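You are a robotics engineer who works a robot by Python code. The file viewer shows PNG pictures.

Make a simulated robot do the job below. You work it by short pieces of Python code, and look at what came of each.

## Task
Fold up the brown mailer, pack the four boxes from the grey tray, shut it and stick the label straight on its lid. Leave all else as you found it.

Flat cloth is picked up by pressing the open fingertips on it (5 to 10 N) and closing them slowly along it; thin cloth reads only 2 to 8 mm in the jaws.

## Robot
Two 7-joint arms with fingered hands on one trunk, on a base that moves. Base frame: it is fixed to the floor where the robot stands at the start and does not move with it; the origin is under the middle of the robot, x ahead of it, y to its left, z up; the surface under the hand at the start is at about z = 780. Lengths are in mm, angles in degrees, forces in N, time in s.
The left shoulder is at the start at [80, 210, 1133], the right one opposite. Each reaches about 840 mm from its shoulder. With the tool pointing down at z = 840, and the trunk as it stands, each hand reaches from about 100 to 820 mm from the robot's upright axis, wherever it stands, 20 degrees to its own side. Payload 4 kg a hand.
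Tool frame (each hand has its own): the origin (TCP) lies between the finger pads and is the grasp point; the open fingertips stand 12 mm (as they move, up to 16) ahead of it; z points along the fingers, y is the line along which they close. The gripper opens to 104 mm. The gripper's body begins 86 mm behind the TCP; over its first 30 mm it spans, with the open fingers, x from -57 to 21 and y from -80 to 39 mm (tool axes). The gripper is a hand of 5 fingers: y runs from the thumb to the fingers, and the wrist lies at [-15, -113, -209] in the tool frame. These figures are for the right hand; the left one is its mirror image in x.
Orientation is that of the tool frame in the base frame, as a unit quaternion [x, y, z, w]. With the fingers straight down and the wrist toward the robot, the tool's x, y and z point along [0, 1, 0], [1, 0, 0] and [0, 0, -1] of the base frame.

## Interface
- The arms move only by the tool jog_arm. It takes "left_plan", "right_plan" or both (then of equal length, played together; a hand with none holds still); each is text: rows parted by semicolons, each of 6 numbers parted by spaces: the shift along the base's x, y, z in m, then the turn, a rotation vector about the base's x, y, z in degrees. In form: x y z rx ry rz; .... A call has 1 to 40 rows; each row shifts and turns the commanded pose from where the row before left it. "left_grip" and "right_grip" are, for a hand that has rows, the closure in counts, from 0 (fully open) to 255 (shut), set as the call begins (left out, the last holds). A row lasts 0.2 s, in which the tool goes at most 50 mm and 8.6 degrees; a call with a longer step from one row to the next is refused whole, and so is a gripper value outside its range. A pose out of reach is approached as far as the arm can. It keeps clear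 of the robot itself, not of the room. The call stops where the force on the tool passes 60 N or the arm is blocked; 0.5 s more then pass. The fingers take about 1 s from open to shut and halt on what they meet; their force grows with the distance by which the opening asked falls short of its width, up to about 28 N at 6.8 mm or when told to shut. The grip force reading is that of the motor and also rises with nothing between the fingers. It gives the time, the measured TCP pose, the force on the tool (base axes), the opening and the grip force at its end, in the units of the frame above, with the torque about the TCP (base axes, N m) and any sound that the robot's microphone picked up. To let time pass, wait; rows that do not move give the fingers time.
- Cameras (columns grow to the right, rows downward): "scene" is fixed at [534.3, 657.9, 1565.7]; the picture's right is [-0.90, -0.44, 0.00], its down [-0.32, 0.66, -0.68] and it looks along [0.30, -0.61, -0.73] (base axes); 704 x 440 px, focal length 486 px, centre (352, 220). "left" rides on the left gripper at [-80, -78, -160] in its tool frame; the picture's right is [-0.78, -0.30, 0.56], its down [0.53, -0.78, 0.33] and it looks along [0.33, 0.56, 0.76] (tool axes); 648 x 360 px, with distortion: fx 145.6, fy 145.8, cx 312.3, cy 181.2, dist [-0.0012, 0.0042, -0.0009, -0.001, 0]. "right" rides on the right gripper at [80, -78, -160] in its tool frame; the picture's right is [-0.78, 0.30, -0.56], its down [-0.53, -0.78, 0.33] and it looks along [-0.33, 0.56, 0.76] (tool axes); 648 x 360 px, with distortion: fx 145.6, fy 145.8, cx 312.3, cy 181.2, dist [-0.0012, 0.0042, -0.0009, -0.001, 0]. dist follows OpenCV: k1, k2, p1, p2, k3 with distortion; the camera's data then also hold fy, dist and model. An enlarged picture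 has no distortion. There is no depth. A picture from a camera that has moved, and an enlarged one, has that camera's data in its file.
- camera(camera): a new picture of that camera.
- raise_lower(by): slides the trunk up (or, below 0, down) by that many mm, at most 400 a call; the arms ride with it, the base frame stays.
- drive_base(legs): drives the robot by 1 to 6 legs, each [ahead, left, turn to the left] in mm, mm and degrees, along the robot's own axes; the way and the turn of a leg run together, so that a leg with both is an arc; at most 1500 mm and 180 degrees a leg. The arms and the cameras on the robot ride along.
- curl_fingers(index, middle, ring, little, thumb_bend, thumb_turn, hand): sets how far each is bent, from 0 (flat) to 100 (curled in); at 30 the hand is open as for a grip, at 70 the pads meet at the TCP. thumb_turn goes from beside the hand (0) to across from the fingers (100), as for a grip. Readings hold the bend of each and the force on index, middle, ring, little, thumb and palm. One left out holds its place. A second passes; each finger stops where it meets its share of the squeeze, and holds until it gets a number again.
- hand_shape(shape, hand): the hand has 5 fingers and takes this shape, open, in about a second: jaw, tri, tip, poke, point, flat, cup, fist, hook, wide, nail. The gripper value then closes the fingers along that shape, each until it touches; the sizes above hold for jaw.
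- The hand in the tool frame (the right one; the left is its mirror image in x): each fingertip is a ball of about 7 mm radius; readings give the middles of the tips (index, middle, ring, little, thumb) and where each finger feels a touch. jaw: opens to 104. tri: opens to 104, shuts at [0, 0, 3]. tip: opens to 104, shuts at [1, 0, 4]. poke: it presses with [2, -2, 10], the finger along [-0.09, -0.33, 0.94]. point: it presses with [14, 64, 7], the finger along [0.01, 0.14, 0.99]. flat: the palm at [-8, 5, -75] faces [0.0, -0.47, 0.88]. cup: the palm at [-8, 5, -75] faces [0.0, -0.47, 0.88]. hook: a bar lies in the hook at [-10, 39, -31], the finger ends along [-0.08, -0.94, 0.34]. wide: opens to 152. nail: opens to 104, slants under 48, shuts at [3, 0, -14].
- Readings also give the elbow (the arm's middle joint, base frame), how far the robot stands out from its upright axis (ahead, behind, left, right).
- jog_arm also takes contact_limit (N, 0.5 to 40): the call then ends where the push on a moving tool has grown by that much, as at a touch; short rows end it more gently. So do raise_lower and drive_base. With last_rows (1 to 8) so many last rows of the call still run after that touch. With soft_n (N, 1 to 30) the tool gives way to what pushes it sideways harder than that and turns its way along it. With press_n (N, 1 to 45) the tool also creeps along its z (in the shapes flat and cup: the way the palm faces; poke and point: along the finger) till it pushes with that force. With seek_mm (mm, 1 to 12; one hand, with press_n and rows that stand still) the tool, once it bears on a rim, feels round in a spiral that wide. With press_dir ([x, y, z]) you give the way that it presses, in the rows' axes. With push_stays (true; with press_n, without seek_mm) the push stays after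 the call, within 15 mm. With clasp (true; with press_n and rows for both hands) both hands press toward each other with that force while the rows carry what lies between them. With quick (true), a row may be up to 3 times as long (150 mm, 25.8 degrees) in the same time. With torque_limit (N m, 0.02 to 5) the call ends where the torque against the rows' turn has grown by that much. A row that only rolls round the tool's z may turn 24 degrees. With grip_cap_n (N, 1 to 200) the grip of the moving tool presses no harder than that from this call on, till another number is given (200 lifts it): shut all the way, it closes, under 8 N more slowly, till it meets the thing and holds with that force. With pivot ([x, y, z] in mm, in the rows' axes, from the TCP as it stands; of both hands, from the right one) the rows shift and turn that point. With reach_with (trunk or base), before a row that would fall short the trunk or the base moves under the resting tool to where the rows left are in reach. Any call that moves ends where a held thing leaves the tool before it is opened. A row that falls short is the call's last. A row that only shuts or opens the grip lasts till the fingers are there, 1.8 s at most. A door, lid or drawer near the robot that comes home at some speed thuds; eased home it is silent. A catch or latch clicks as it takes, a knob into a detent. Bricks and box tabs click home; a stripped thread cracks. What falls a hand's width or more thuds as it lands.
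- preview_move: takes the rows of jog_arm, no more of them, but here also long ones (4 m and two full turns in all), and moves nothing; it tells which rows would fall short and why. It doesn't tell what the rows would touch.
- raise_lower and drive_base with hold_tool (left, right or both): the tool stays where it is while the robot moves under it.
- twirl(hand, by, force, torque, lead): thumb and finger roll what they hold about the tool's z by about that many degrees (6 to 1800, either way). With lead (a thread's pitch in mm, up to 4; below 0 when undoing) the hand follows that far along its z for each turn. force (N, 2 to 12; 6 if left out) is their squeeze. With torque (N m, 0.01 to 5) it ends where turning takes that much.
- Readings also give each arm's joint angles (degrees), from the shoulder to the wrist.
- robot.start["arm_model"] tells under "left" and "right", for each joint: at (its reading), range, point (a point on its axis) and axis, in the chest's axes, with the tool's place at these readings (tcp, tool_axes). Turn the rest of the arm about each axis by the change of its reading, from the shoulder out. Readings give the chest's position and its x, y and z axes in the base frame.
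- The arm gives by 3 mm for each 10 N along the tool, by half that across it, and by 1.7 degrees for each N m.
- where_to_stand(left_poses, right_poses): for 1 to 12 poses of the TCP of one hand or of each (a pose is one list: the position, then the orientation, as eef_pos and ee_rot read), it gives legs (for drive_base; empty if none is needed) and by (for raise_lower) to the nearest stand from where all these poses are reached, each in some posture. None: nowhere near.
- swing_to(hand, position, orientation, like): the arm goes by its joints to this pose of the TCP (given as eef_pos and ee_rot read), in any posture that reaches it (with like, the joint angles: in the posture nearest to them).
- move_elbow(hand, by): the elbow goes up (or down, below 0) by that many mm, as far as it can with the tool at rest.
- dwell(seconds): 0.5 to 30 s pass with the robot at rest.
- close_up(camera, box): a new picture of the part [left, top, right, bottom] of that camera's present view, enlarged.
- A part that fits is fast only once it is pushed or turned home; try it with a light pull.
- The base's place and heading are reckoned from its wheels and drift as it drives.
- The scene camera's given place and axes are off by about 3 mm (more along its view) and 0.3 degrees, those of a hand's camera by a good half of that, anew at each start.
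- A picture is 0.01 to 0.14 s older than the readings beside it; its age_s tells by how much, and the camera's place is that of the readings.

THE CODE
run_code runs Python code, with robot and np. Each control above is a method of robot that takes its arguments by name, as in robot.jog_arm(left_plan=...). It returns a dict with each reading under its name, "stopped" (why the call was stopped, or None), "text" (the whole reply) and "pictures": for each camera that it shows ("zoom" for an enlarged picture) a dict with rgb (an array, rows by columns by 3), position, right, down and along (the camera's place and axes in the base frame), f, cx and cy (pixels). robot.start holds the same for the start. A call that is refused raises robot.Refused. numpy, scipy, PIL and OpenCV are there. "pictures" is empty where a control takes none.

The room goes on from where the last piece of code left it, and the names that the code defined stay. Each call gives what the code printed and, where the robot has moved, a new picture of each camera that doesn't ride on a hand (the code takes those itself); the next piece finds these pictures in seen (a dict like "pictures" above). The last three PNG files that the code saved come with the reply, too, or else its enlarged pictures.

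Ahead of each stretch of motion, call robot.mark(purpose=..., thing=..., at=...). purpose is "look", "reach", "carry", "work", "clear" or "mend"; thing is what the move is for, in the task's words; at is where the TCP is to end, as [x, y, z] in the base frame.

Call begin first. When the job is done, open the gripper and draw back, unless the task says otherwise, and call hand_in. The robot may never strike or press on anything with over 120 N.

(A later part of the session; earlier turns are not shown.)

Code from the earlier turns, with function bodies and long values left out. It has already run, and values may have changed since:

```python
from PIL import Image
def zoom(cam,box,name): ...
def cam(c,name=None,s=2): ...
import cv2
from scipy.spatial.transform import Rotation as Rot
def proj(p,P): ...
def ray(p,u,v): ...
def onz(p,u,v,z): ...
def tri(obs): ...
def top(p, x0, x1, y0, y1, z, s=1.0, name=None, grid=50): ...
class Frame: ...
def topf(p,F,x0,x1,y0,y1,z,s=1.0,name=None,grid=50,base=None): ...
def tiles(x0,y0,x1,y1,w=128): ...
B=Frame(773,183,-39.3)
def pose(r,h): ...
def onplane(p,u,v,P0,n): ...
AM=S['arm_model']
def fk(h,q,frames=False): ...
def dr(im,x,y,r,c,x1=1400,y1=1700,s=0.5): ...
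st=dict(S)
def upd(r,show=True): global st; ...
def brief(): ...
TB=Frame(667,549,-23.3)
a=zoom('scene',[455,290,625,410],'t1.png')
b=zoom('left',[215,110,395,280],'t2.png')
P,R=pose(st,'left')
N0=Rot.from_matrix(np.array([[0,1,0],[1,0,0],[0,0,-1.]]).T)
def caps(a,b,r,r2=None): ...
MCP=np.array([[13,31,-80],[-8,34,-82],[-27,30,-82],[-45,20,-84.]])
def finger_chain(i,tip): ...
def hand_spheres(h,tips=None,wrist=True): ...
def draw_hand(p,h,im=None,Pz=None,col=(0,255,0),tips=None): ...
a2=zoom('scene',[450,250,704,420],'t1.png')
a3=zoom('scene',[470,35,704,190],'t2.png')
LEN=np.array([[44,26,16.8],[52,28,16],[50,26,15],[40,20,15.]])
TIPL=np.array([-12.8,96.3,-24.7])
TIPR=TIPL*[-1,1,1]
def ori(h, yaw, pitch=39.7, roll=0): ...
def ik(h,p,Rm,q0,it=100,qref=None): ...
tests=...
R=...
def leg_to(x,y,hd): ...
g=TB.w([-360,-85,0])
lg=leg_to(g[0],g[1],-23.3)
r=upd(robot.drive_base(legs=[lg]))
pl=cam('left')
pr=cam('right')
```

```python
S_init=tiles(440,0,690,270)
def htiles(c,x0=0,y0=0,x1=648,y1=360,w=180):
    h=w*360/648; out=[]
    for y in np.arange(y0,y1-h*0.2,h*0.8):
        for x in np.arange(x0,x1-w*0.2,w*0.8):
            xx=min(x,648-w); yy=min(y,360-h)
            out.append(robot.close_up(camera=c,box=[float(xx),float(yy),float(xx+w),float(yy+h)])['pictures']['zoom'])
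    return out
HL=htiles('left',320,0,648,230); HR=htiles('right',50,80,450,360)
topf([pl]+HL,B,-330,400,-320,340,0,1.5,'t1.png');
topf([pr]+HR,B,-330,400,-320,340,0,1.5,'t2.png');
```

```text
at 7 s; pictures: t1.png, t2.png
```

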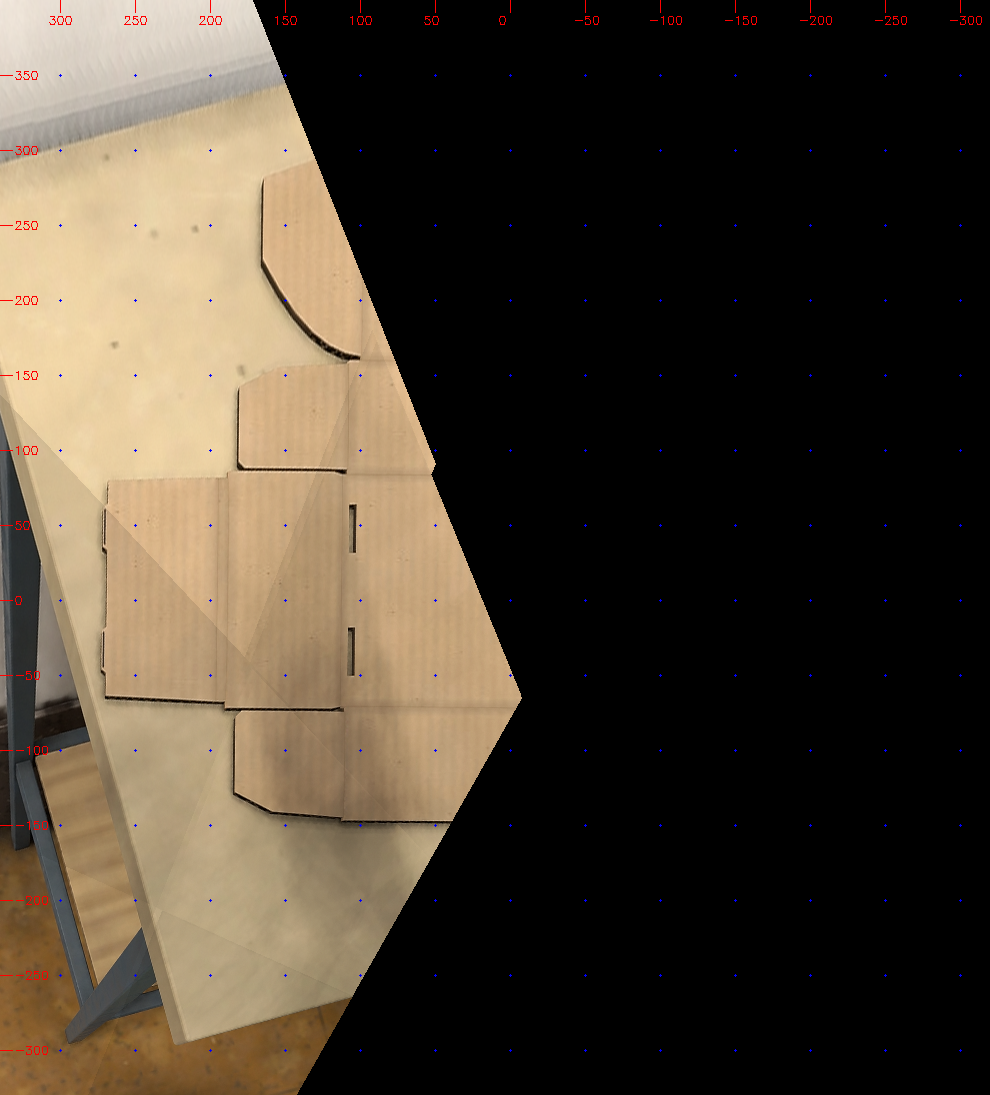

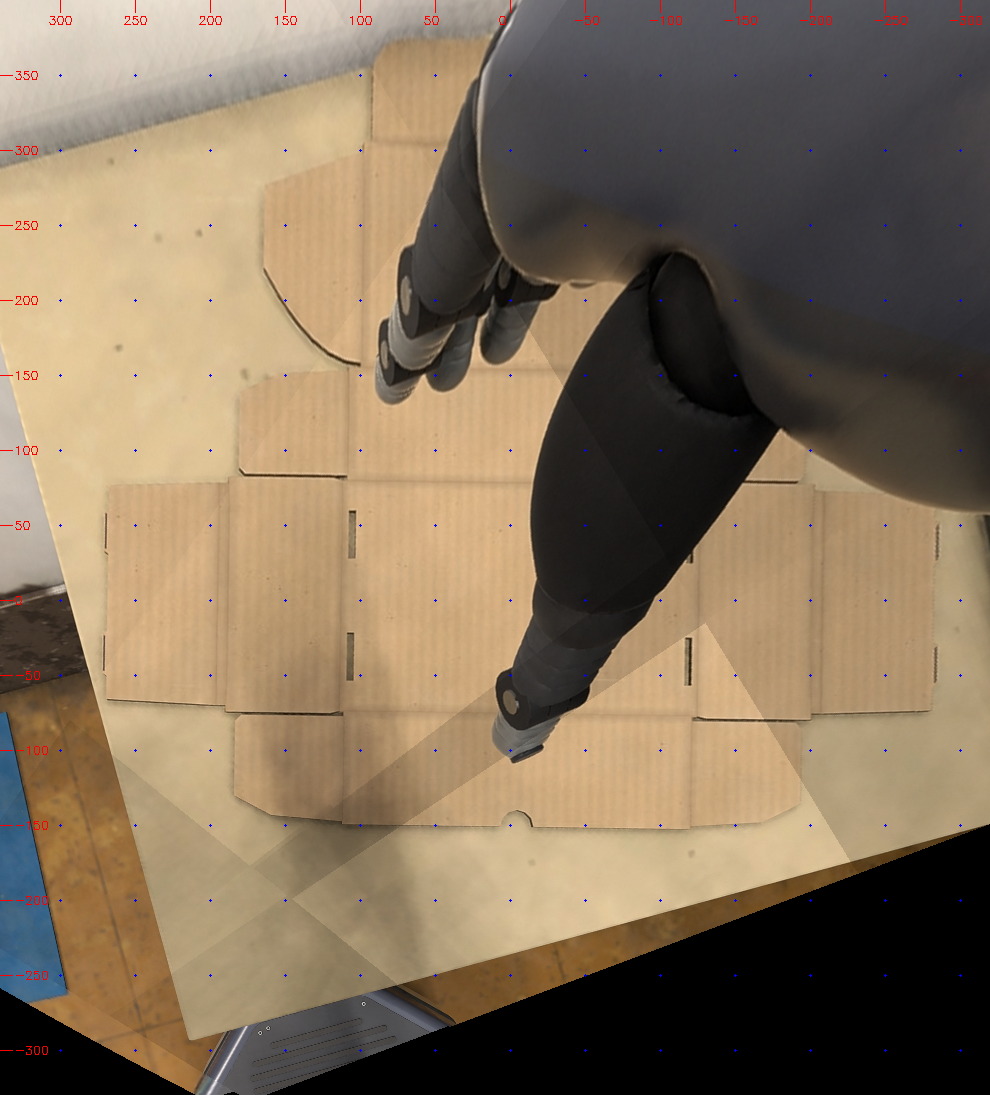

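```python
c=B.w([-293,214,0]); TB=Frame(c[0],c[1],-24.1)
c=B.w([2.5,-6.5,0]); B0=Frame(c[0],c[1],-40.2)
c=TB.w([42,-122,0]); B1=Frame(c[0],c[1],-24.1)
HX,HY,HW=76.7,119.0,75.3
A0=dict(f=0,b=0,lid=0,tuck=0,feL=0,feR=0,beL=0,beR=0,dL=0,dR=0,sL=0,sR=0,r1L=0,r2L=0,r1R=0,r2R=0)
def panels(A):
    out={}; Z=np.array([0,0,1.])
    def child(o,u,v,n,ang):   # u: direction away from the hinge, v: along the hinge, n: inner normal
        a=np.radians(ang); return o,u*np.cos(a)+n*np.sin(a),v,n*np.cos(a)-u*np.sin(a)
    X=np.array([1.,0,0]);Y=np.array([0,1.,0]); O=np.array([0,0,1.])
    out['base']=(O,X,Y,Z,[(-HX,-HY),(HX,-HY),(HX,HY),(-HX,HY)])
    rect=lambda l,w:[(0,-w),(l,-w),(l,w),(0,w)]
    ear=[(0,3),(69,3),(72,6),(72,58),(47,70),(0,73)]
    for k,s in(('f',-1),('b',1)):
        o,u,v,n=child(O+s*HX*X,s*X,Y,Z,A[k]); out[k]=(o,u,v,n,rect(HW,115.5))
        for S_,t in(('L',1),('R',-1)):
            out[k+'e'+S_]=child(o+t*115.5*v,t*v,u,n,A[k+'e'+S_])+(ear,)
    o,u,v,n,_=out['b']; o,u,v,n=child(o+HW*u,u,v,n,A['lid']); out['lid']=(o,u,v,n,rect(150,107.5))
    for S_,t in(('L',1),('R',-1)):
        out['d'+S_]=child(o+t*107.5*v,t*v,u,n,A['d'+S_])+([(0,2),(12,4),(26,12),(42,28),(65.5,65),(65.5,120),(0,143)],)
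    out['tuck']=child(o+150*u,u,v,n,A['tuck'])+([(0,-103),(50,-103),(63,-97),(69,-85),(69,85),(63,97),(50,103),(0,103)],)
    for S_,t in(('L',1),('R',-1)):
        o,u,v,n=child(O+t*HY*Y,t*Y,X,Z,A['s'+S_]); out['s'+S_]=(o,u,v,n,rect(HW,78))
        o,u,v,n=child(o+HW*u,u,v,n,A['r1'+S_]); out['rim'+S_]=(o,u,v,n,rect(7,74))
        o,u,v,n=child(o+7*u,u,v,n,A['r2'+S_]); out['in'+S_]=(o,u,v,n,[(0,-73.5),(72.7,-71),(72.7,-55),(75.2,-53),(75.2,-28),(72.7,-26),(72.7,26),(75.2,28),(75.2,53),(72.7,55),(72.7,71),(0,73.5)])
    return out
def pverts(pn): o,u,v,n,pg=pn; pg=np.array(pg,float); return o+pg[:,:1]*u+pg[:,1:]*v
def pdist(pn,C):
    o,u,v,n,pg=pn; pg=np.array(pg,float); d=C-o; q=np.c_[d@u,d@v]; h=d@n
    a=pg;b=np.roll(pg,-1,0); e=b-a
    t=np.clip(((q[:,None]-a)*e).sum(-1)/(e*e).sum(-1),0,1)
    d2=np.linalg.norm(q[:,None]-a-t[...,None]*e,axis=-1).min(1)
    cond=((a[:,1]>q[:,None,1])!=(b[:,1]>q[:,None,1]))&(q[:,None,0]<a[:,0]+(q[:,None,1]-a[:,1])*e[:,0]/np.where(e[:,1]==0,1e-9,e[:,1]))
    d2[cond.sum(1)%2==1]=0
    return np.hypot(d2,h)-1
def clear(h,P,R,F,A,tips=None,lim=8,table=True):
    sp,lab=hand_spheres(h,tips); C=P+R.apply(sp[:,:3]); res={}
    Cl=F.l(C)
    for k,pn in panels(A).items():
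        d=pdist(pn,Cl)-sp[:,3]
        for l in set(lab[d<lim]): res[k+':'+l]=round(float(d[lab==l].min()),1)
    if table:
        Ct=TB.l(C); q=np.maximum(np.maximum(np.array([0,-2000,-25])-Ct,Ct-np.array([605,0,0])),0); d=np.linalg.norm(q,axis=1)-sp[:,3]
        for l in set(lab[d<lim]): res['table:'+l]=round(float(d[lab==l].min()),1)
    return res
def draw_box(p,F,A,im=None,col=(255,0,0),only=None):
    im=p['rgb'].copy() if im is None else im
    for k,pn in panels(A).items():
        if only and k not in only: continue
        V=pverts(pn); V=np.vstack([np.linspace(V[i],V[(i+1)%len(V)],8) for i in range(len(V))])
        W=F.w(V); ok=(W-p['position'])@p['along']>15; uv=proj(p,W)-0.5
        for i in range(len(V)-1):
            if ok[i] and ok[i+1] and np.abs(uv[i:i+2]).max()<5000: cv2.line(im,tuple(np.round(uv[i]*16).astype(int)),tuple(np.round(uv[i+1]*16).astype(int)),col,1,cv2.LINE_AA,4)
    return im
from scipy.spatial.transform import Slerp
def dense(wps,smooth=0):
    P=[np.array(w[0],float) for w in wps]; R=[w[1] for w in wps]
    for it in range(smooth):
        P2=[P[0]];R2=[R[0]]
        for i in range(len(P)-1):
            for t in((0.25,0.75)):
                if (i==0 and t<.5) or (i==len(P)-2 and t>.5): continue
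                P2.append(P[i]*(1-t)+P[i+1]*t); R2.append(Rot.from_rotvec((R[i+1]*R[i].inv()).as_rotvec()*t)*R[i])
        P2.append(P[-1]);R2.append(R[-1]);P,R=P2,R2
    return P,R
def plen(wps,v,w,smooth=0):
    P,R=dense(wps,smooth)
    s=np.r_[0,np.cumsum([max(np.linalg.norm(P[i+1]-P[i])/v,np.degrees((R[i+1]*R[i].inv()).magnitude())/w,1e-6) for i in range(len(P)-1)])]
    return P,R,s
def sample(wps,v=40,w=7.5,n=None,smooth=0,ease=True):
    P,R,s=plen(wps,v,w,smooth)
    n0=int(np.ceil(s[-1]+(1 if ease else 0)-1e-6)); n=max(n or 0,n0,1)
    wt=np.ones(n)
    if ease and n>2: wt[0]=wt[-1]=0.5
    t=np.r_[0,np.cumsum(wt)]/wt.sum()*s[-1]; t=np.clip(t,0,s[-1])
    sl=Slerp(s,Rot.concatenate(R)); P=np.array(P)
    return [(np.array([np.interp(x,s,P[:,k]) for k in range(3)]),sl(x)) for x in t]
def rows(ps):
    out=[]
    for (p0,r0),(p1,r1) in zip(ps[:-1],ps[1:]):
        d=(p1-p0)/1000; a=(r1*r0.inv()).as_rotvec(degrees=True)
        out.append('%.5f %.5f %.5f %.3f %.3f %.3f'%(*d,*a))
    return '; '.join(out)
def plan(L=None,Rr=None,v=40,w=7.5,smooth=0,ease=True,start=None):
    W={h:[(start or {}).get(h) or pose(st,h)]+list(x) for h,x in(('left',L),('right',Rr)) if x is not None}
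    n=max(len(sample(x,v,w,None,smooth,ease))-1 for x in W.values())
    return {h:sample(x,v,w,n,smooth,ease) for h,x in W.items()}
CMD={}
def run(pl_,show=True,**kw):
    n=len(next(iter(pl_.values())))-1
    for i in range(0,n,40):
        r=upd(robot.jog_arm(**{h+'_plan':rows(ps[i:i+41]) for h,ps in pl_.items()},**kw),False)
        if r['stopped']: break
    for h,ps in pl_.items():
        CMD[h]=ps[-1]; P,R=pose(st,h)
        if show: print(h,'err',(P-ps[-1][0]).round(1),(R*ps[-1][1].inv()).as_rotvec(degrees=True).round(1))
    if show: brief()
    return r
def prev(pl_):
    r=robot.preview_move(**{h+'_plan':rows(ps[:41]) for h,ps in pl_.items()}); print(r['text'][:700]); 
def bp(F,h,p,yaw,pitch=39.7,roll=0,off=(0,0,0)):
    R=ori(h,F.deg+yaw,pitch,roll); return F.w(p)-R.apply(off),R
def tipp(F,h,p,yaw,pitch,roll=0): return bp(F,h,p,yaw,pitch,roll,TIPL if h=='left' else TIPR)
def check(pl_,F,A,lim=8,tips=None):
    for h,ps in pl_.items():
        for i,(P,R) in enumerate(ps):
            c=clear(h,P,R,F,A(i/(len(ps)-1)) if callable(A) else A,tips,lim)
            if c: print(h,i,c)
def mark(purpose,thing,p): robot.mark(purpose=purpose,thing=thing,at=[float(round(x)) for x in p])
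Rh0=bp(B0,'right',(-8,-95,18),90); Rh1=bp(B1,'right',(-8,-95,13),90)
Lr=tipp(B1,'left',(-180,105,-14),-55,0,60)
pl1=plan([tipp(B1,'left',(-110,200,110),-30,20,30),tipp(B1,'left',(-180,125,40),-50,5,55),Lr],[bp(B0,'right',(-8,-80,90),75),bp(B0,'right',(-8,-95,45),90),Rh0],smooth=2)
print(len(pl1['left'])); check(pl1,B0,A0); prev(pl1)
pl2=plan(None,[(Rh1[0]+[0,0,5],Rh1[1])],v=20,start={'right':Rh0})
prev({'right':pl1['right']+pl2['right'][1:]})
print(clear('left',*Lr,B1,A0,lim=25))
Image.fromarray(cv2.resize(draw_box(pr,B0,A0),None,fx=2,fy=2)).save('t1.png')
```

```text
14
right 13 {'base:i3': 5.7, 'base:m3': 5.5, 'sR:t3': 5.8, 'table:i3': 7.7, 'table:t3': 7.8, 'table:m3': 7.5}
left hand would fall short: row 9, 10, 11, 12 (row 9: the arm would meet the robot's body; short by 28.0 mm and 6.0 degrees; another posture of the arm reaches the last pose; with reach_with the robot looks for a place from which the rows are in reach)
left fingertips at the last pose, as now bent (base frame): [[550.0, 576.0, 765.0], [507.0, 670.0, 725.0], [515.0, 676.0, 713.0], [523.0, 681.0, 704.0], [503.0, 619.0, 750.0]]
right fingertips at the last pose, as now bent (base frame): [[735.0, 158.0, 794.0], [749.0, 148.0, 793.0], [762.0, 137.0, 797.0], [772.0, 126.0, 816.0], [664.0, 65.0, 795.0]]
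every row is in reach
right fingertips at the last pose, as now bent (base frame): [[642.0, 379.0, 794.0], [658.0, 373.0, 793.0], [673.0, 366.0, 797.0], [686.0, 358.0, 816.0], [599.0, 270.0, 795.0]]
{'f:i3': 23.8}
at 7 s; pictures: scene, t1.png
```

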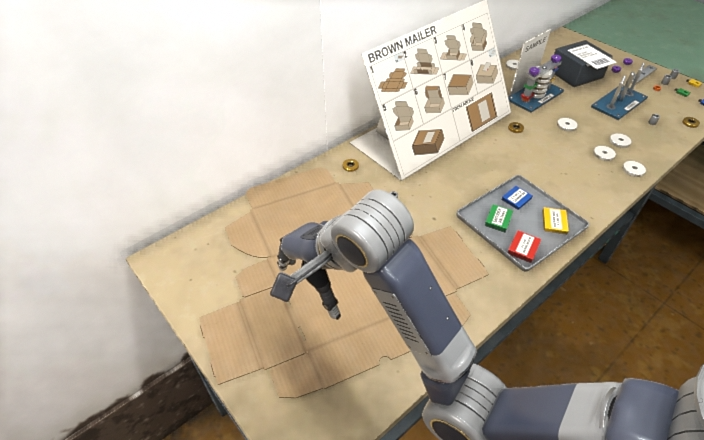

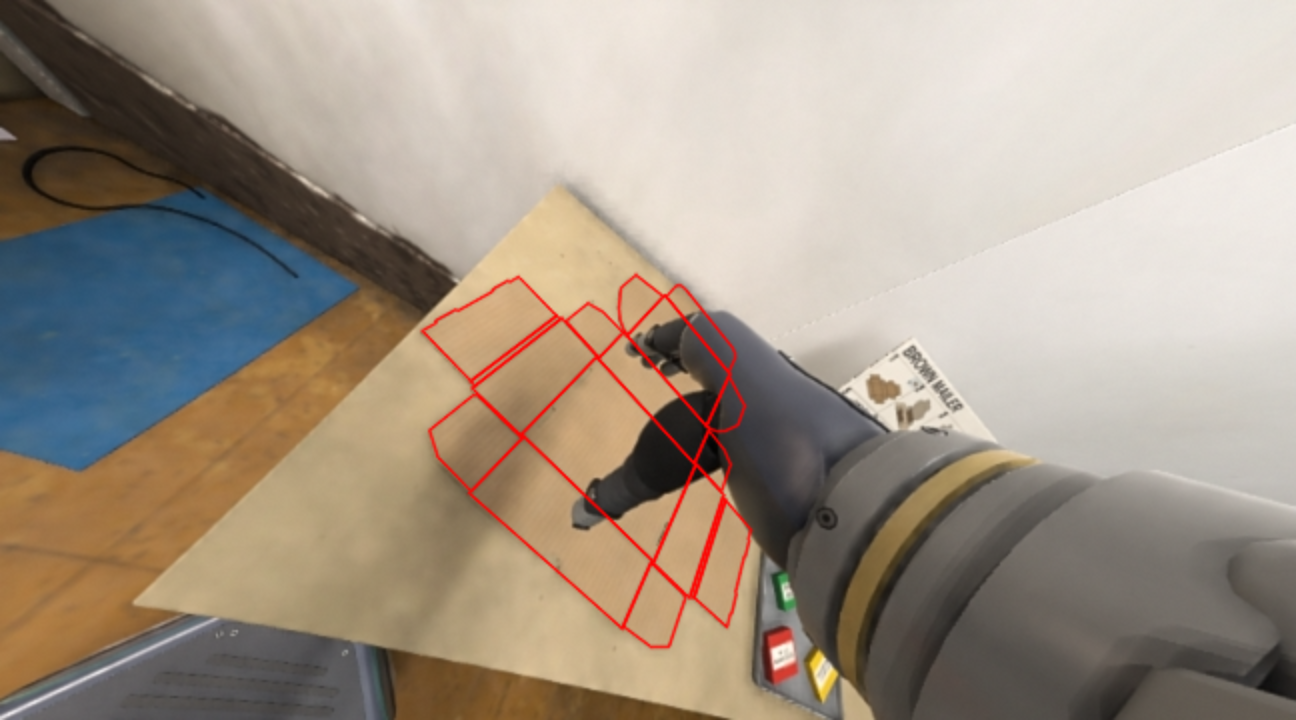

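```python
print(TB.l([*st['robot x, y, heading'][:2],780]), B1.l([*st['robot x, y, heading'][:2],780]))
def pv(pl_):
    r=robot.preview_move(**{h+'_plan':rows(ps[:41]) for h,ps in pl_.items()}); return ' | '.join(l[:170] for l in r['text'].split('\n') if 'fingertips' not in l)
def fwtip(th,rad=55,y=95,off=8.5):
    a=np.radians(th); return np.array([-HX-rad*np.cos(a)-off*np.sin(a),y,1+rad*np.sin(a)-off*np.cos(a)])
for yaw,roll,y in[(-55,60,95),(-55,30,95),(-45,30,95),(-65,30,95),(-65,60,105),(-40,60,105),(-75,30,105),(-55,0,95),(-65,10,105)]:
    wp=[tipp(B1,'left',(-60,230,110),-35,20,roll/2),tipp(B1,'left',(-165,y+50,30),yaw,5,roll),tipp(B1,'left',(-165,y+30,-14),yaw,0,roll),tipp(B1,'left',(-132,y,-14),yaw,0,roll)]+[tipp(B1,'left',fwtip(t,y=y),yaw,t/6,roll) for t in(0,30,60,90,120)]
    p_=plan(wp); print(yaw,roll,y,len(p_['left']),pv(p_))
```

```text
[-378.8011299  -71.8185646    0.       ] [-420.8011299   50.1814354    0.       ]
-55 60 95 18 left hand would fall short: row 8, 9, 10, 11, 12, 13, 16 (row 8: the arm would meet the robot's body; short by 25.0 mm and 6.0 degrees; another posture of the arm reaches
-55 30 95 17 left hand would fall short: row 9, 10 (row 9: the arm would meet the robot's body; short by 35.0 mm and 6.0 degrees; another posture of the arm reaches the last pose; wit
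-45 30 95 17 every row is in reach
-65 30 95 18 every row is in reach
-65 60 105 19 every row is in reach
-40 60 105 18 left hand would fall short: row 9, 10 (row 9: the arm would meet the robot's body; short by 17.0 mm and 3.0 degrees; another posture of the arm reaches the last pose; wit
-75 30 105 19 every row is in reach
-55 0 95 17 every row is in reach
-65 10 105 18 every row is in reach
at 7 s; pictures: scene
```

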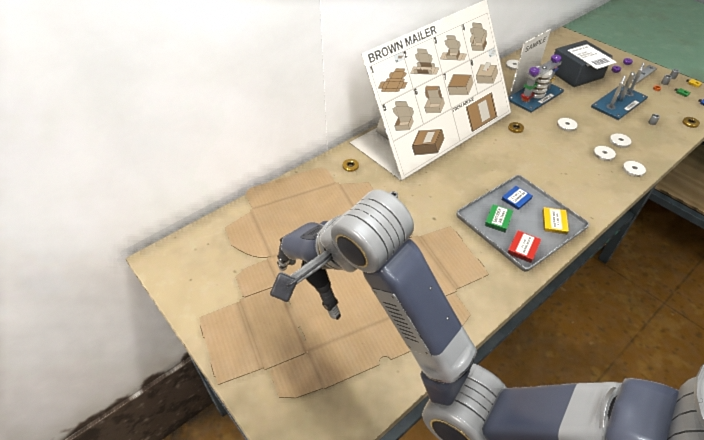

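```python
for yaw,roll,y in[(-65,30,105),(-65,45,105),(-60,40,105),(-55,10,105)]:
    print(yaw,roll)
    for t in(0,30,60,90,120):
        yw=yaw if t<60 else yaw+(t-60)/3
        print('  ',t,clear('left',*tipp(B1,'left',fwtip(t,y=y),yw,t/5,roll),B1,{**A0,'f':t}))
def bwtip(th,rad=150,y=147,off=8.5):
    a=np.radians(th); return np.array([HX+rad*np.cos(a)+off*np.sin(a),y,1+rad*np.sin(a)-off*np.cos(a)])
for yaw,roll,pit in[(-60,45,0),(-55,30,5),(-50,30,5),(-45,30,5),(-60,20,10)]:
    wp=[tipp(B1,'left',(-60,300,110),-35,20,roll/2),tipp(B1,'left',(150,300,60),yaw,5,roll),tipp(B1,'left',(215,200,-14),yaw,pit,roll),tipp(B1,'left',(227,150,-14),yaw,pit,roll)]+[tipp(B1,'left',bwtip(t),yaw-t/120*(95+yaw),pit+t/12,roll) for t in(0,30,60,90,120)]
    p_=plan(wp); print(yaw,roll,len(p_['left']),pv(p_))
    for t in(0,30,60,90,120):
        print('  ',t,clear('left',*tipp(B1,'left',bwtip(t),yaw-t/120*(95+yaw),pit+t/12,roll),B1,{**A0,'f':90,'b':t}))
```

```text
-65 30
   0 {'f:i3': -2.4, 'f:i2': -2.1, 'feL:i1': -7.7, 'feL:i3': -3.9, 'feL:i2': -7.2}
   30 {'f:i3': -1.5, 'f:i2': -1.4, 'feL:i1': -3.4, 'feL:i3': -2.5, 'feL:i2': -3.0}
   60 {'f:i3': 0.3, 'f:i2': 0.5, 'feL:i1': 3.4, 'feL:i3': 0.1, 'feL:i2': -0.4}
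   90 {'f:i3': 0.5, 'f:i2': 6.0, 'feL:i3': 4.1, 'feL:i2': 5.8}
   120 {'f:i3': 0.5, 'feL:i3': 5.5}
-65 45
   0 {'f:i3': -2.0, 'f:i2': -1.4, 'feL:i1': -6.6, 'feL:i3': -3.2, 'feL:i2': -6.1}
   30 {'f:i3': -1.4, 'f:i2': -1.0, 'feL:i1': -3.2, 'feL:i3': -2.3, 'feL:i2': -2.8}
   60 {'f:i3': 0.0, 'f:i2': 0.5, 'feL:i1': 2.5, 'feL:i3': -0.2, 'feL:i2': -0.7}
   90 {'f:i3': 0.5, 'f:i2': 5.5, 'feL:i3': 3.8, 'feL:i2': 5.2}
   120 {'f:i3': 0.5, 'feL:i3': 5.5}
-60 40
   0 {'f:i3': -2.1, 'f:i2': -1.9, 'feL:i1': -6.9, 'feL:i3': -3.5, 'feL:i2': -6.4}
   30 {'f:i3': -1.0, 'f:i2': -0.9, 'feL:i1': -1.1, 'feL:i3': -1.8, 'feL:i2': -2.3}
   60 {'f:i3': 0.5, 'f:i2': 1.3, 'feL:i1': 5.9, 'feL:i3': 0.9, 'feL:i2': 0.5}
   90 {'f:i3': 0.5, 'f:i2': 6.7, 'feL:i3': 4.3, 'feL:i2': 6.5}
   120 {'f:i3': 0.5, 'feL:i3': 5.5}
-55 10
   0 {'f:i3': -3.3, 'f:i2': -3.8, 'feL:i1': -3.1, 'feL:i3': -4.4, 'feL:i2': -6.8}
   30 {'f:i3': -0.6, 'f:i2': -1.1, 'feL:i1': 3.3, 'feL:i3': -1.1, 'feL:i2': -1.6}
   60 {'f:i3': 0.5, 'f:i2': 2.7, 'feL:i3': 2.4, 'feL:i2': 2.5}
   90 {'f:i3': 0.5, 'feL:i3': 5.4}
   120 {'f:i3': 0.5, 'feL:i3': 5.5}
-60 45 25 left hand would fall short: row 6, 11, 12, 13, 14, 15, 17 (row 6: joint 6 at its end (1 is at the shoulder); short by 6.0 mm and 2.0 degrees; another posture of the arm r
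   0 {'dL:i1': 5.1, 'dL:i3': -3.2, 'dL:i2': -4.7}
   30 {'dL:i1': 5.0, 'dL:i3': -4.8, 'dL:i2': -8.1}
   60 {'dL:i1': 5.5, 'dL:i3': -2.6, 'dL:i2': -5.4}
   90 {'dL:i3': 0.5, 'dL:i2': 1.5}
   120 {'dL:i3': 0.5, 'dL:i2': 6.4}
-55 30 25 every row is in reach
   0 {'dL:i1': 4.4, 'dL:i3': -5.3, 'dL:i2': -7.8}
   30 {'dL:i1': 5.2, 'dL:i3': -7.5, 'dL:i2': -8.2}
   60 {'dL:i1': 4.5, 'dL:i3': -4.9, 'dL:i2': -8.8}
   90 {'dL:i1': 6.3, 'dL:i3': 0.5, 'dL:i2': -0.1}
   120 {'dL:i3': 0.5, 'dL:i2': 6.5}
-50 30 25 every row is in reach
   0 {'dL:i1': 4.3, 'dL:i3': -5.3, 'dL:i2': -7.8}
   30 {'dL:i1': 5.2, 'dL:i3': -8.0, 'dL:i2': -8.5}
   60 {'dL:i1': 4.7, 'dL:i3': -5.5, 'dL:i2': -8.7}
   90 {'dL:i1': 5.8, 'dL:i3': 0.5, 'dL:i2': -0.7}
   120 {'dL:i3': 0.5, 'dL:i2': 6.5}
-45 30 25 every row is in reach
   0 {'dL:i1': 4.0, 'dL:i3': -5.3, 'dL:i2': -7.8, 'inL:wrist': 2.5}
   30 {'dL:i1': 5.2, 'dL:i3': -8.4, 'dL:i2': -8.9}
   60 {'dL:i1': 5.0, 'dL:i3': -6.0, 'dL:i2': -8.6}
   90 {'dL:i1': 5.4, 'dL:i3': 0.3, 'dL:i2': -1.2}
   120 {'dL:i3': 0.5, 'dL:i2': 6.5}
-60 20 25 every row is in reach
   0 {'dL:i1': 4.0, 'dL:i3': -7.0, 'dL:i2': -9.0}
   30 {'dL:i1': 6.2, 'dL:i3': -8.4, 'dL:i2': -8.9}
   60 {'dL:i1': 3.6, 'dL:i3': -5.6, 'dL:i2': -8.8}
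   90 {'dL:i1': 4.7, 'dL:i3': 0.5, 'dL:i2': -0.4}
   120 {'dL:i3': 0.5, 'dL:i2': 6.6}
at 7 s; pictures: scene
```

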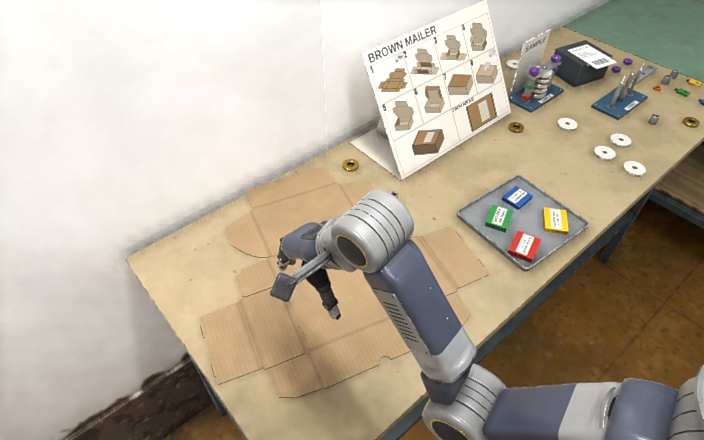

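```python
Lr=tipp(B1,'left',(-178,110,-16),-62,-2,15)
pl1=plan([tipp(B1,'left',(-60,230,110),-35,20,8),tipp(B1,'left',(-175,150,40),-62,5,15),Lr],[bp(B0,'right',(-8,-80,90),75),bp(B0,'right',(-8,-95,45),90),Rh0],smooth=2)
check(pl1,B0,A0,lim=5); t_=pv(pl1); print(t_)
ext={'left':pl1['left']+plan([tipp(B1,'left',(-135,85,-14),-62,-2,15)]+[tipp(B1,'left',fwtip(t,y=85),-62+max(0,t-60)/3,t/5,15) for t in(0,30,60,90,120)],start={'left':Lr})['left'][1:]}
t2=pv(ext); print(t2)
if 'every row' in t_ and 'every row' in t2:
    mark('reach','brown mailer',Rh0[0]); r=run(pl1)
    pl=cam('left');pr=cam('right')
    Image.fromarray(cv2.resize(draw_box(pr,B0,A0),None,fx=2,fy=2)).save('right.png')
```

```text
left hand would fall short: row 9, 10, 11, 12 (row 9: the arm would meet the robot's body; short by 37.0 mm and 7.0 degrees; another posture of the arm reaches the last p
left hand would fall short: row 9, 10, 11, 12 (row 9: the arm would meet the robot's body; short by 37.0 mm and 7.0 degrees; another posture of the arm reaches the last p
at 7 s; pictures: scene
```

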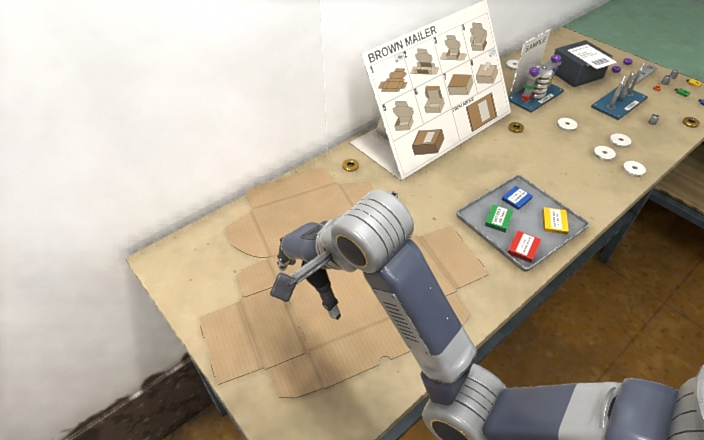

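```python
for yaw,roll,wy,via in[(-62,15,150,(-60,280,110)),(-62,0,130,(-40,260,100)),(-70,10,130,(-40,260,100)),(-55,0,130,(-40,260,100)),(-50,0,120,(-40,260,100)),(-70,30,130,(-40,260,100))]:
    Lr=tipp(B1,'left',(-172,wy,-16),yaw,-2,roll)
    pl1=plan([tipp(B1,'left',via,-50,20,0),tipp(B1,'left',(-165,wy+50,40),yaw,5,roll),Lr],[bp(B0,'right',(-8,-80,90),75),bp(B0,'right',(-8,-95,45),90),Rh0],smooth=2)
    ext={'left':pl1['left']+plan([tipp(B1,'left',(-135,90,-14),yaw,-2,roll)]+[tipp(B1,'left',fwtip(t,y=90),yaw+max(0,t-60)/3,t/5,roll) for t in(0,30,60,90,120)],start={'left':Lr})['left'][1:]}
    print(yaw,roll,wy,len(pl1['left']),pv(ext))
```

```text
-62 15 150 15 left hand would fall short: row 9, 10, 12, 13, 14, 21, 22 (row 9: joint 1, 5 at its end (1 is at the shoulder); short by 39.0 mm and 6.0 degrees; another posture of the a
-62 0 130 15 every row is in reach
-70 10 130 15 left hand would fall short: row 13, 14 (row 13: joint 1, 3 at its end (1 is at the shoulder); short by 37.0 mm and 3.0 degrees; another posture of the arm reaches the las
-55 0 130 15 every row is in reach
-50 0 120 15 every row is in reach
-70 30 130 16 left hand would fall short: row 14, 15 (row 14: joint 1, 3 at its end (1 is at the shoulder); short by 38.0 mm and 3.0 degrees; another posture of the arm reaches the las
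at 7 s; pictures: scene
```

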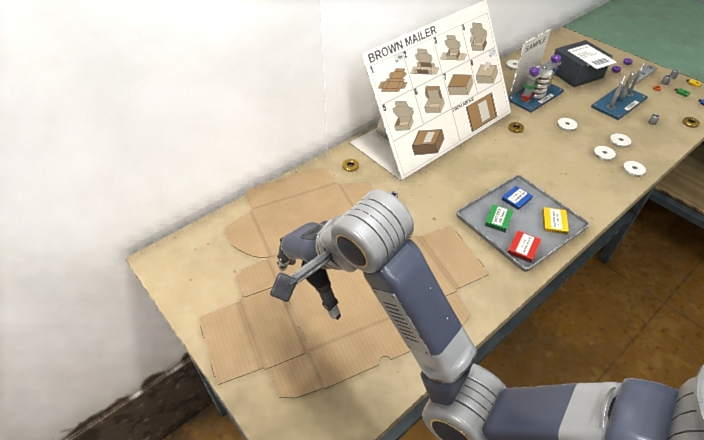

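```python
yaw,roll=-52,0
for t in(0,30,60,90,120): print(t,clear('left',*tipp(B1,'left',fwtip(t,y=90),yaw+max(0,t-60)/4,t/5-2,roll),B1,{**A0,'f':t}))
Lr=tipp(B1,'left',(-174,125,-16),yaw,-2,roll)
pl1=plan([tipp(B1,'left',(-40,260,100),-45,20,0),tipp(B1,'left',(-165,175,40),yaw,5,roll),Lr],[bp(B0,'right',(-8,-80,90),75),bp(B0,'right',(-8,-95,45),90),Rh0],smooth=2)
check(pl1,B0,A0,lim=5); t_=pv(pl1); print(t_)
if 'every row' in t_:
    mark('reach','brown mailer',Rh0[0]); r=run(pl1)
    print(st['left_elbow'],st['right_elbow'],st['chest position'])
    pl=cam('left');pr=cam('right')
    Image.fromarray(cv2.resize(draw_box(pr,B0,A0),None,fx=2,fy=2)).save('right.png')
```

```text
0 {'f:i1': 0.1, 'f:i3': -3.9, 'f:i2': -5.8, 'feL:i1': -1.0, 'feL:i3': 5.0, 'feL:i2': -5.4, 'feL:r1': 7.7}
30 {'f:i1': 6.0, 'f:i3': 0.0, 'f:i2': -0.5, 'feL:i1': 5.8, 'feL:i3': 7.1, 'feL:i2': 2.1}
60 {'f:i3': 0.5, 'f:i2': 4.0}
90 {'f:i3': 0.5}
120 {'f:i3': 0.5}
every row is in reach
left err [ 1.4 -1.6 -1.6] [0.1 0.1 0.1]
right err [-1.   1.7 -0.1] [ 0.1 -0.   0.2]
t 11.6 stopped: None
  left [563.0, 646.1, 679.9] F [-0.6, 1.1, -0.3] T [-0.01, -0.02, -0.02] w 50.2 ff [0.0, 0.1, 0.0, 0.1, 0.1, 0.0] q [60.2, -31.8, 7.2, 92.9, 68.1, -110.1, -126.6]
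  right [702.4, 110.7, 797.9] F [0.1, -0.6, -0.4] T [-0.01, -0.02, 0.01] w 103.6 ff [0.0, 0.0, 0.0, 0.0, 0.1, 0.0] q [22.9, 51.7, 4.0, 49.1, 34.7, -104.3, -91.2]
[329.6, 679.6, 888.3] [450.4, 238.5, 930.0] [310.7, 622.1, 1133.8]
at 12 s; pictures: scene, left.png, right.png
```

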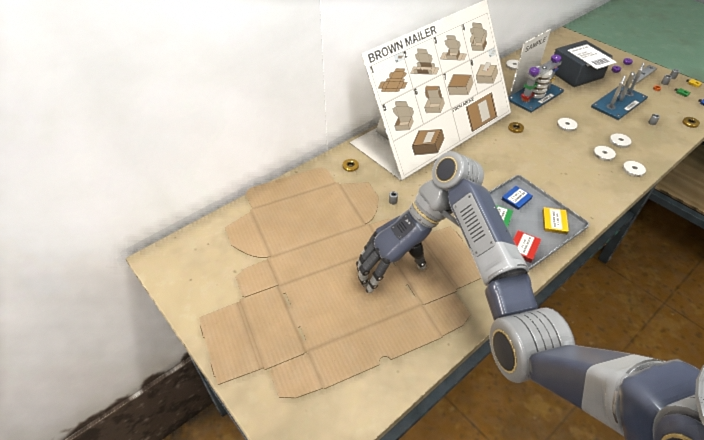

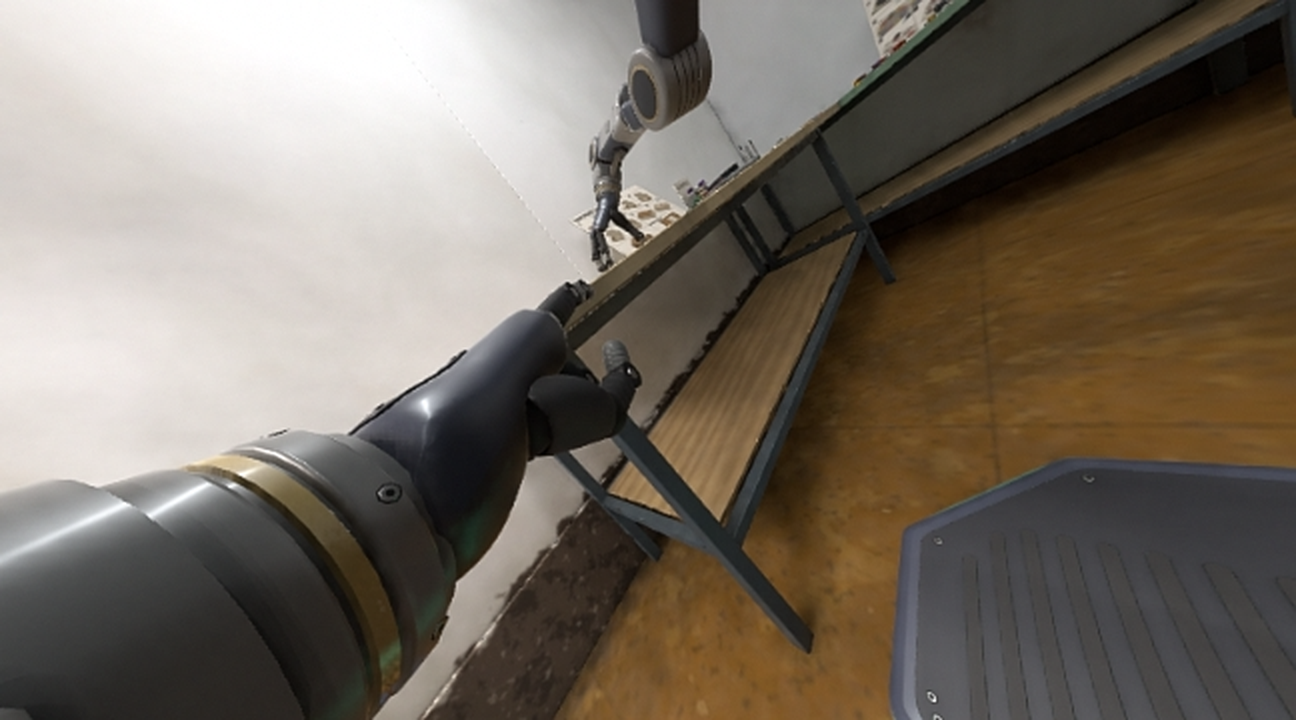

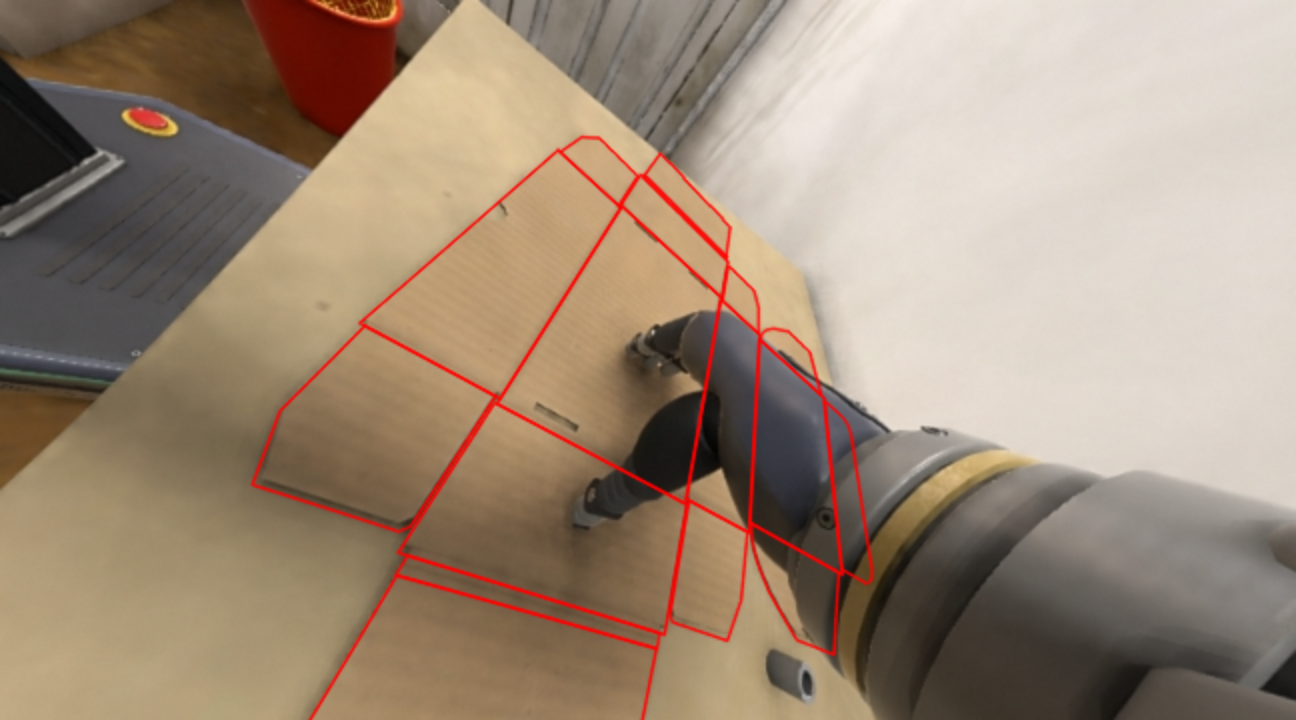

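```python
Z='0 0 0 0 0 0'
def zr(n): return '; '.join([Z]*n)
mark('work','brown mailer',Rh0[0]-[0,0,6])
r=upd(robot.jog_arm(right_plan=zr(3),press_n=9)); print(r['text'])
```

```text
t 12.4 stopped: None
  left [562.6, 646.4, 680.1] F [0.8, 0.2, -0.3] T [0.0, -0.03, -0.02] w 50.2 ff [0.0, 0.0, 0.1, 0.0, 0.0, 0.1] q [60.2, -31.8, 7.1, 92.8, 68.1, -110.1, -126.6]
  right [703.7, 110.3, 792.6] F [-0.9, -0.5, 8.2] T [0.29, -0.29, 0.0] w 103.1 ff [0.1, 7.0, 0.0, 0.0, 0.2, 0.1] q [23.1, 51.6, 4.2, 48.1, 35.0, -103.4, -92.1]
  !! right_touch: [-, [-9.6, 62.5, 11.4], -, -, -]
time_s: 12.4
left_eef_pos: [562.6, 646.4, 680.1]
left_ee_rot: [0.928, 0.114, 0.044, 0.352]
left_contact_force: [0.8, 0.2, -0.3]
left_mean force: [-0.26, -0.03, 0.34]
left_torque: [0.0, -0.03, -0.02]
left_grip_width: 50.2
left_grip_force: 0.0
left_shape: fingers
left_bend: [0.0, 100.0, 100.0, 100.0, 100.0, 87.0]
left_finger forces: [0.0, 0.0, 0.1, 0.0, 0.0, 0.1]
left_fingertips: [[-12.8, 96.3, -24.7], [9.6, -8.1, -57.8], [25.0, -10.1, -62.1], [36.6, -10.0, -67.1], [-17.7, 31.4, -27.3]]
left_joint angles: [60.2, -31.8, 7.1, 92.8, 68.1, -110.1, -126.6]
left_elbow: [329.9, 677.6, 889.5]
right_eef_pos: [703.7, 110.3, 792.6]
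right_ee_rot: [0.342, 0.94, 0.005, 0.004]
right_contact_force: [-0.9, -0.5, 8.2]
right_mean force: [-0.73, -0.47, 3.25]
right_torque: [0.29, -0.29, 0.0]
right_grip_width: 103.1
right_grip_force: 0.0
right_shape: jaw
right_bend: [30.0, 30.0, 30.0, 30.0, 30.0, 97.0]
right_finger forces: [0.1, 7.0, 0.0, 0.0, 0.2, 0.1]
right_fingertips: [[5.5, 58.2, 3.3], [-11.4, 59.1, 3.6], [-28.2, 59.2, 0.4], [-43.1, 57.4, -18.5], [-0.2, -59.4, 2.7]]
right_touch: [-, [-9.6, 62.5, 11.4], -, -, -]
right_joint angles: [23.1, 51.6, 4.2, 48.1, 35.0, -103.4, -92.1]
right_elbow: [450.4, 238.5, 930.0]
right joints allow a turn about the tool's z of: [230.0, -40.0]
trunk travel left (down, up): [-508.0, 332.0]
robot x, y, heading: [306.8, 623.3, -23.7]
stands out: [633.0, 270.0, 366.0, 485.0]
chest position: [310.9, 622.4, 1134.3]
chest axes: [[0.9159, -0.4014, -0.0007], [0.4014, 0.9159, 0.0006], [0.0004, -0.0008, 1.0]]
at 12 s; pictures: scene
```

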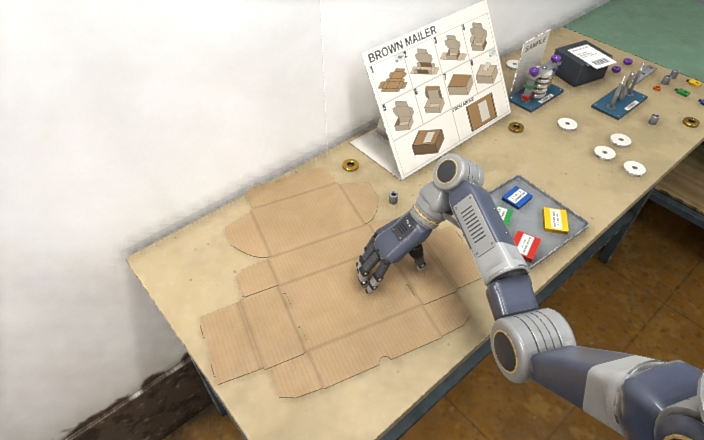

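```python
ax=B0.wv([1,0,0])*1.1
r=upd(robot.jog_arm(right_plan='0 0 0 %.3f %.3f %.3f; '%tuple(ax)+zr(2),press_n=10)); print(st['right_ee_rot'])
```

```text
t 13.5 stopped: None
  left [562.7, 646.5, 680.0] F [0.3, -0.8, -0.3] T [0.0, 0.01, -0.04] w 50.2 ff [0.0, 0.0, 0.0, 0.1, 0.0, 0.1] q [60.2, -31.7, 7.0, 92.8, 68.1, -110.0, -126.5]
  right [703.7, 110.4, 792.2] F [-2.9, -0.3, 10.7] T [0.32, -0.28, 0.1] w 103.8 ff [0.1, 9.4, 0.0, 0.0, 1.8, 0.0] q [23.3, 51.4, 4.6, 48.0, 35.6, -103.2, -92.8]
  !! right_touch: [-, [-9.0, 60.1, 12.3], -, -, [0.6, -59.5, 8.7]]
[0.341, 0.94, 0.012, 0.011]
at 14 s; pictures: scene
```

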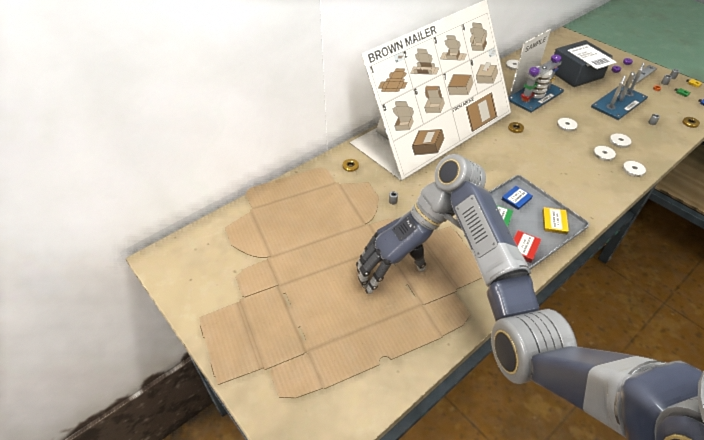

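```python
P0,R0=pose(st,'right')
def rigid(Fa,Fb,Pz,t=1.0):
    Fm=Frame(*(Fa.o[:2]*(1-t)+Fb.o[:2]*t),Fa.deg*(1-t)+Fb.deg*t)
    return Fm.w(Fa.l(Pz[0])),Rot.from_euler('z',Fm.deg-Fa.deg,degrees=True)*Pz[1],Fm
Rt=Rot.from_rotvec(B0.wv([0.5,0,0]),degrees=True)*R0
P1,R1,Bm=rigid(B0,B1,(P0,Rt),0.85)
ps=sample([(P0,Rt),(P1,R1)],v=22); ps=[(P0,R0)]+ps
mark('carry','brown mailer',P1)
r=run({'right':ps},press_n=9)
pr=cam('right');Image.fromarray(cv2.resize(draw_box(pr,Bm,A0),None,fx=2,fy=2)).save('right.png')
```

```text
right err [ 0.4 -1.2  0.1] [-0.3  0.3 -0.6]
t 16.2 stopped: None
  left [563.1, 646.4, 680.0] F [0.4, 0.7, -0.2] T [0.0, 0.0, 0.0] w 50.2 ff [0.0, 0.0, 0.1, 0.1, 0.0, 0.0] q [60.2, -31.7, 7.0, 92.8, 68.1, -110.0, -126.5]
  right [636.2, 290.1, 792.3] F [2.5, -2.6, 10.1] T [-0.02, -0.1, -0.09] w 101.3 ff [0.0, 5.2, 0.0, 0.1, 4.4, 0.1] q [11.5, 24.5, 2.1, 90.7, 42.1, -115.4, -81.7]
  !! right_touch: [-, [-14.0, 60.6, 11.6], -, -, [0.5, -59.7, 6.7]]
at 16 s; pictures: scene, right.png
```

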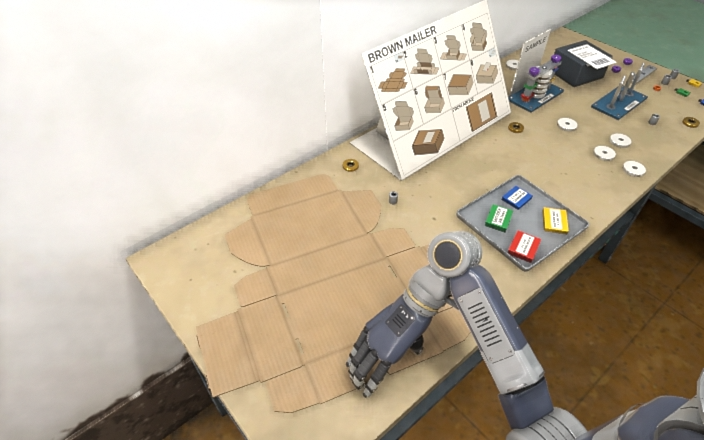

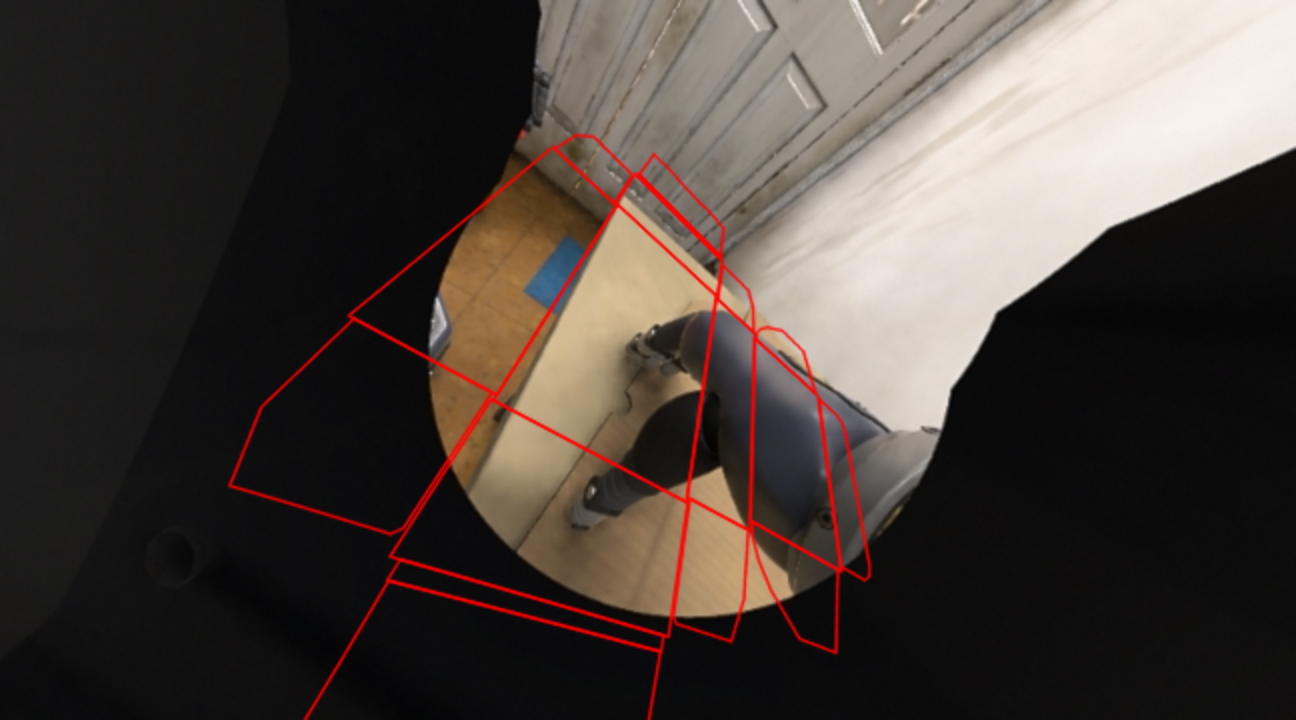

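```python
c=B.w([-1.5,0.4,0]); Bs0=Frame(c[0],c[1],-39.3)
CORR=[Bs0,B0]
def sc(p):
    Fa,Fb=CORR; q=dict(p); q['position']=Fb.w(Fa.l(p['position']))
    for k in('right','down','along'): q[k]=Fb.wv(Fa.lv(p[k]))
    return q
def stiles(*a,**k): return [sc(p) for p in tiles(*a,**k)]
T1=stiles(180,160,480,420)
topf(T1,B0,-260,400,-320,340,2,1.6,'t1.png');
```

```text
at 16 s; pictures: t1.png
```

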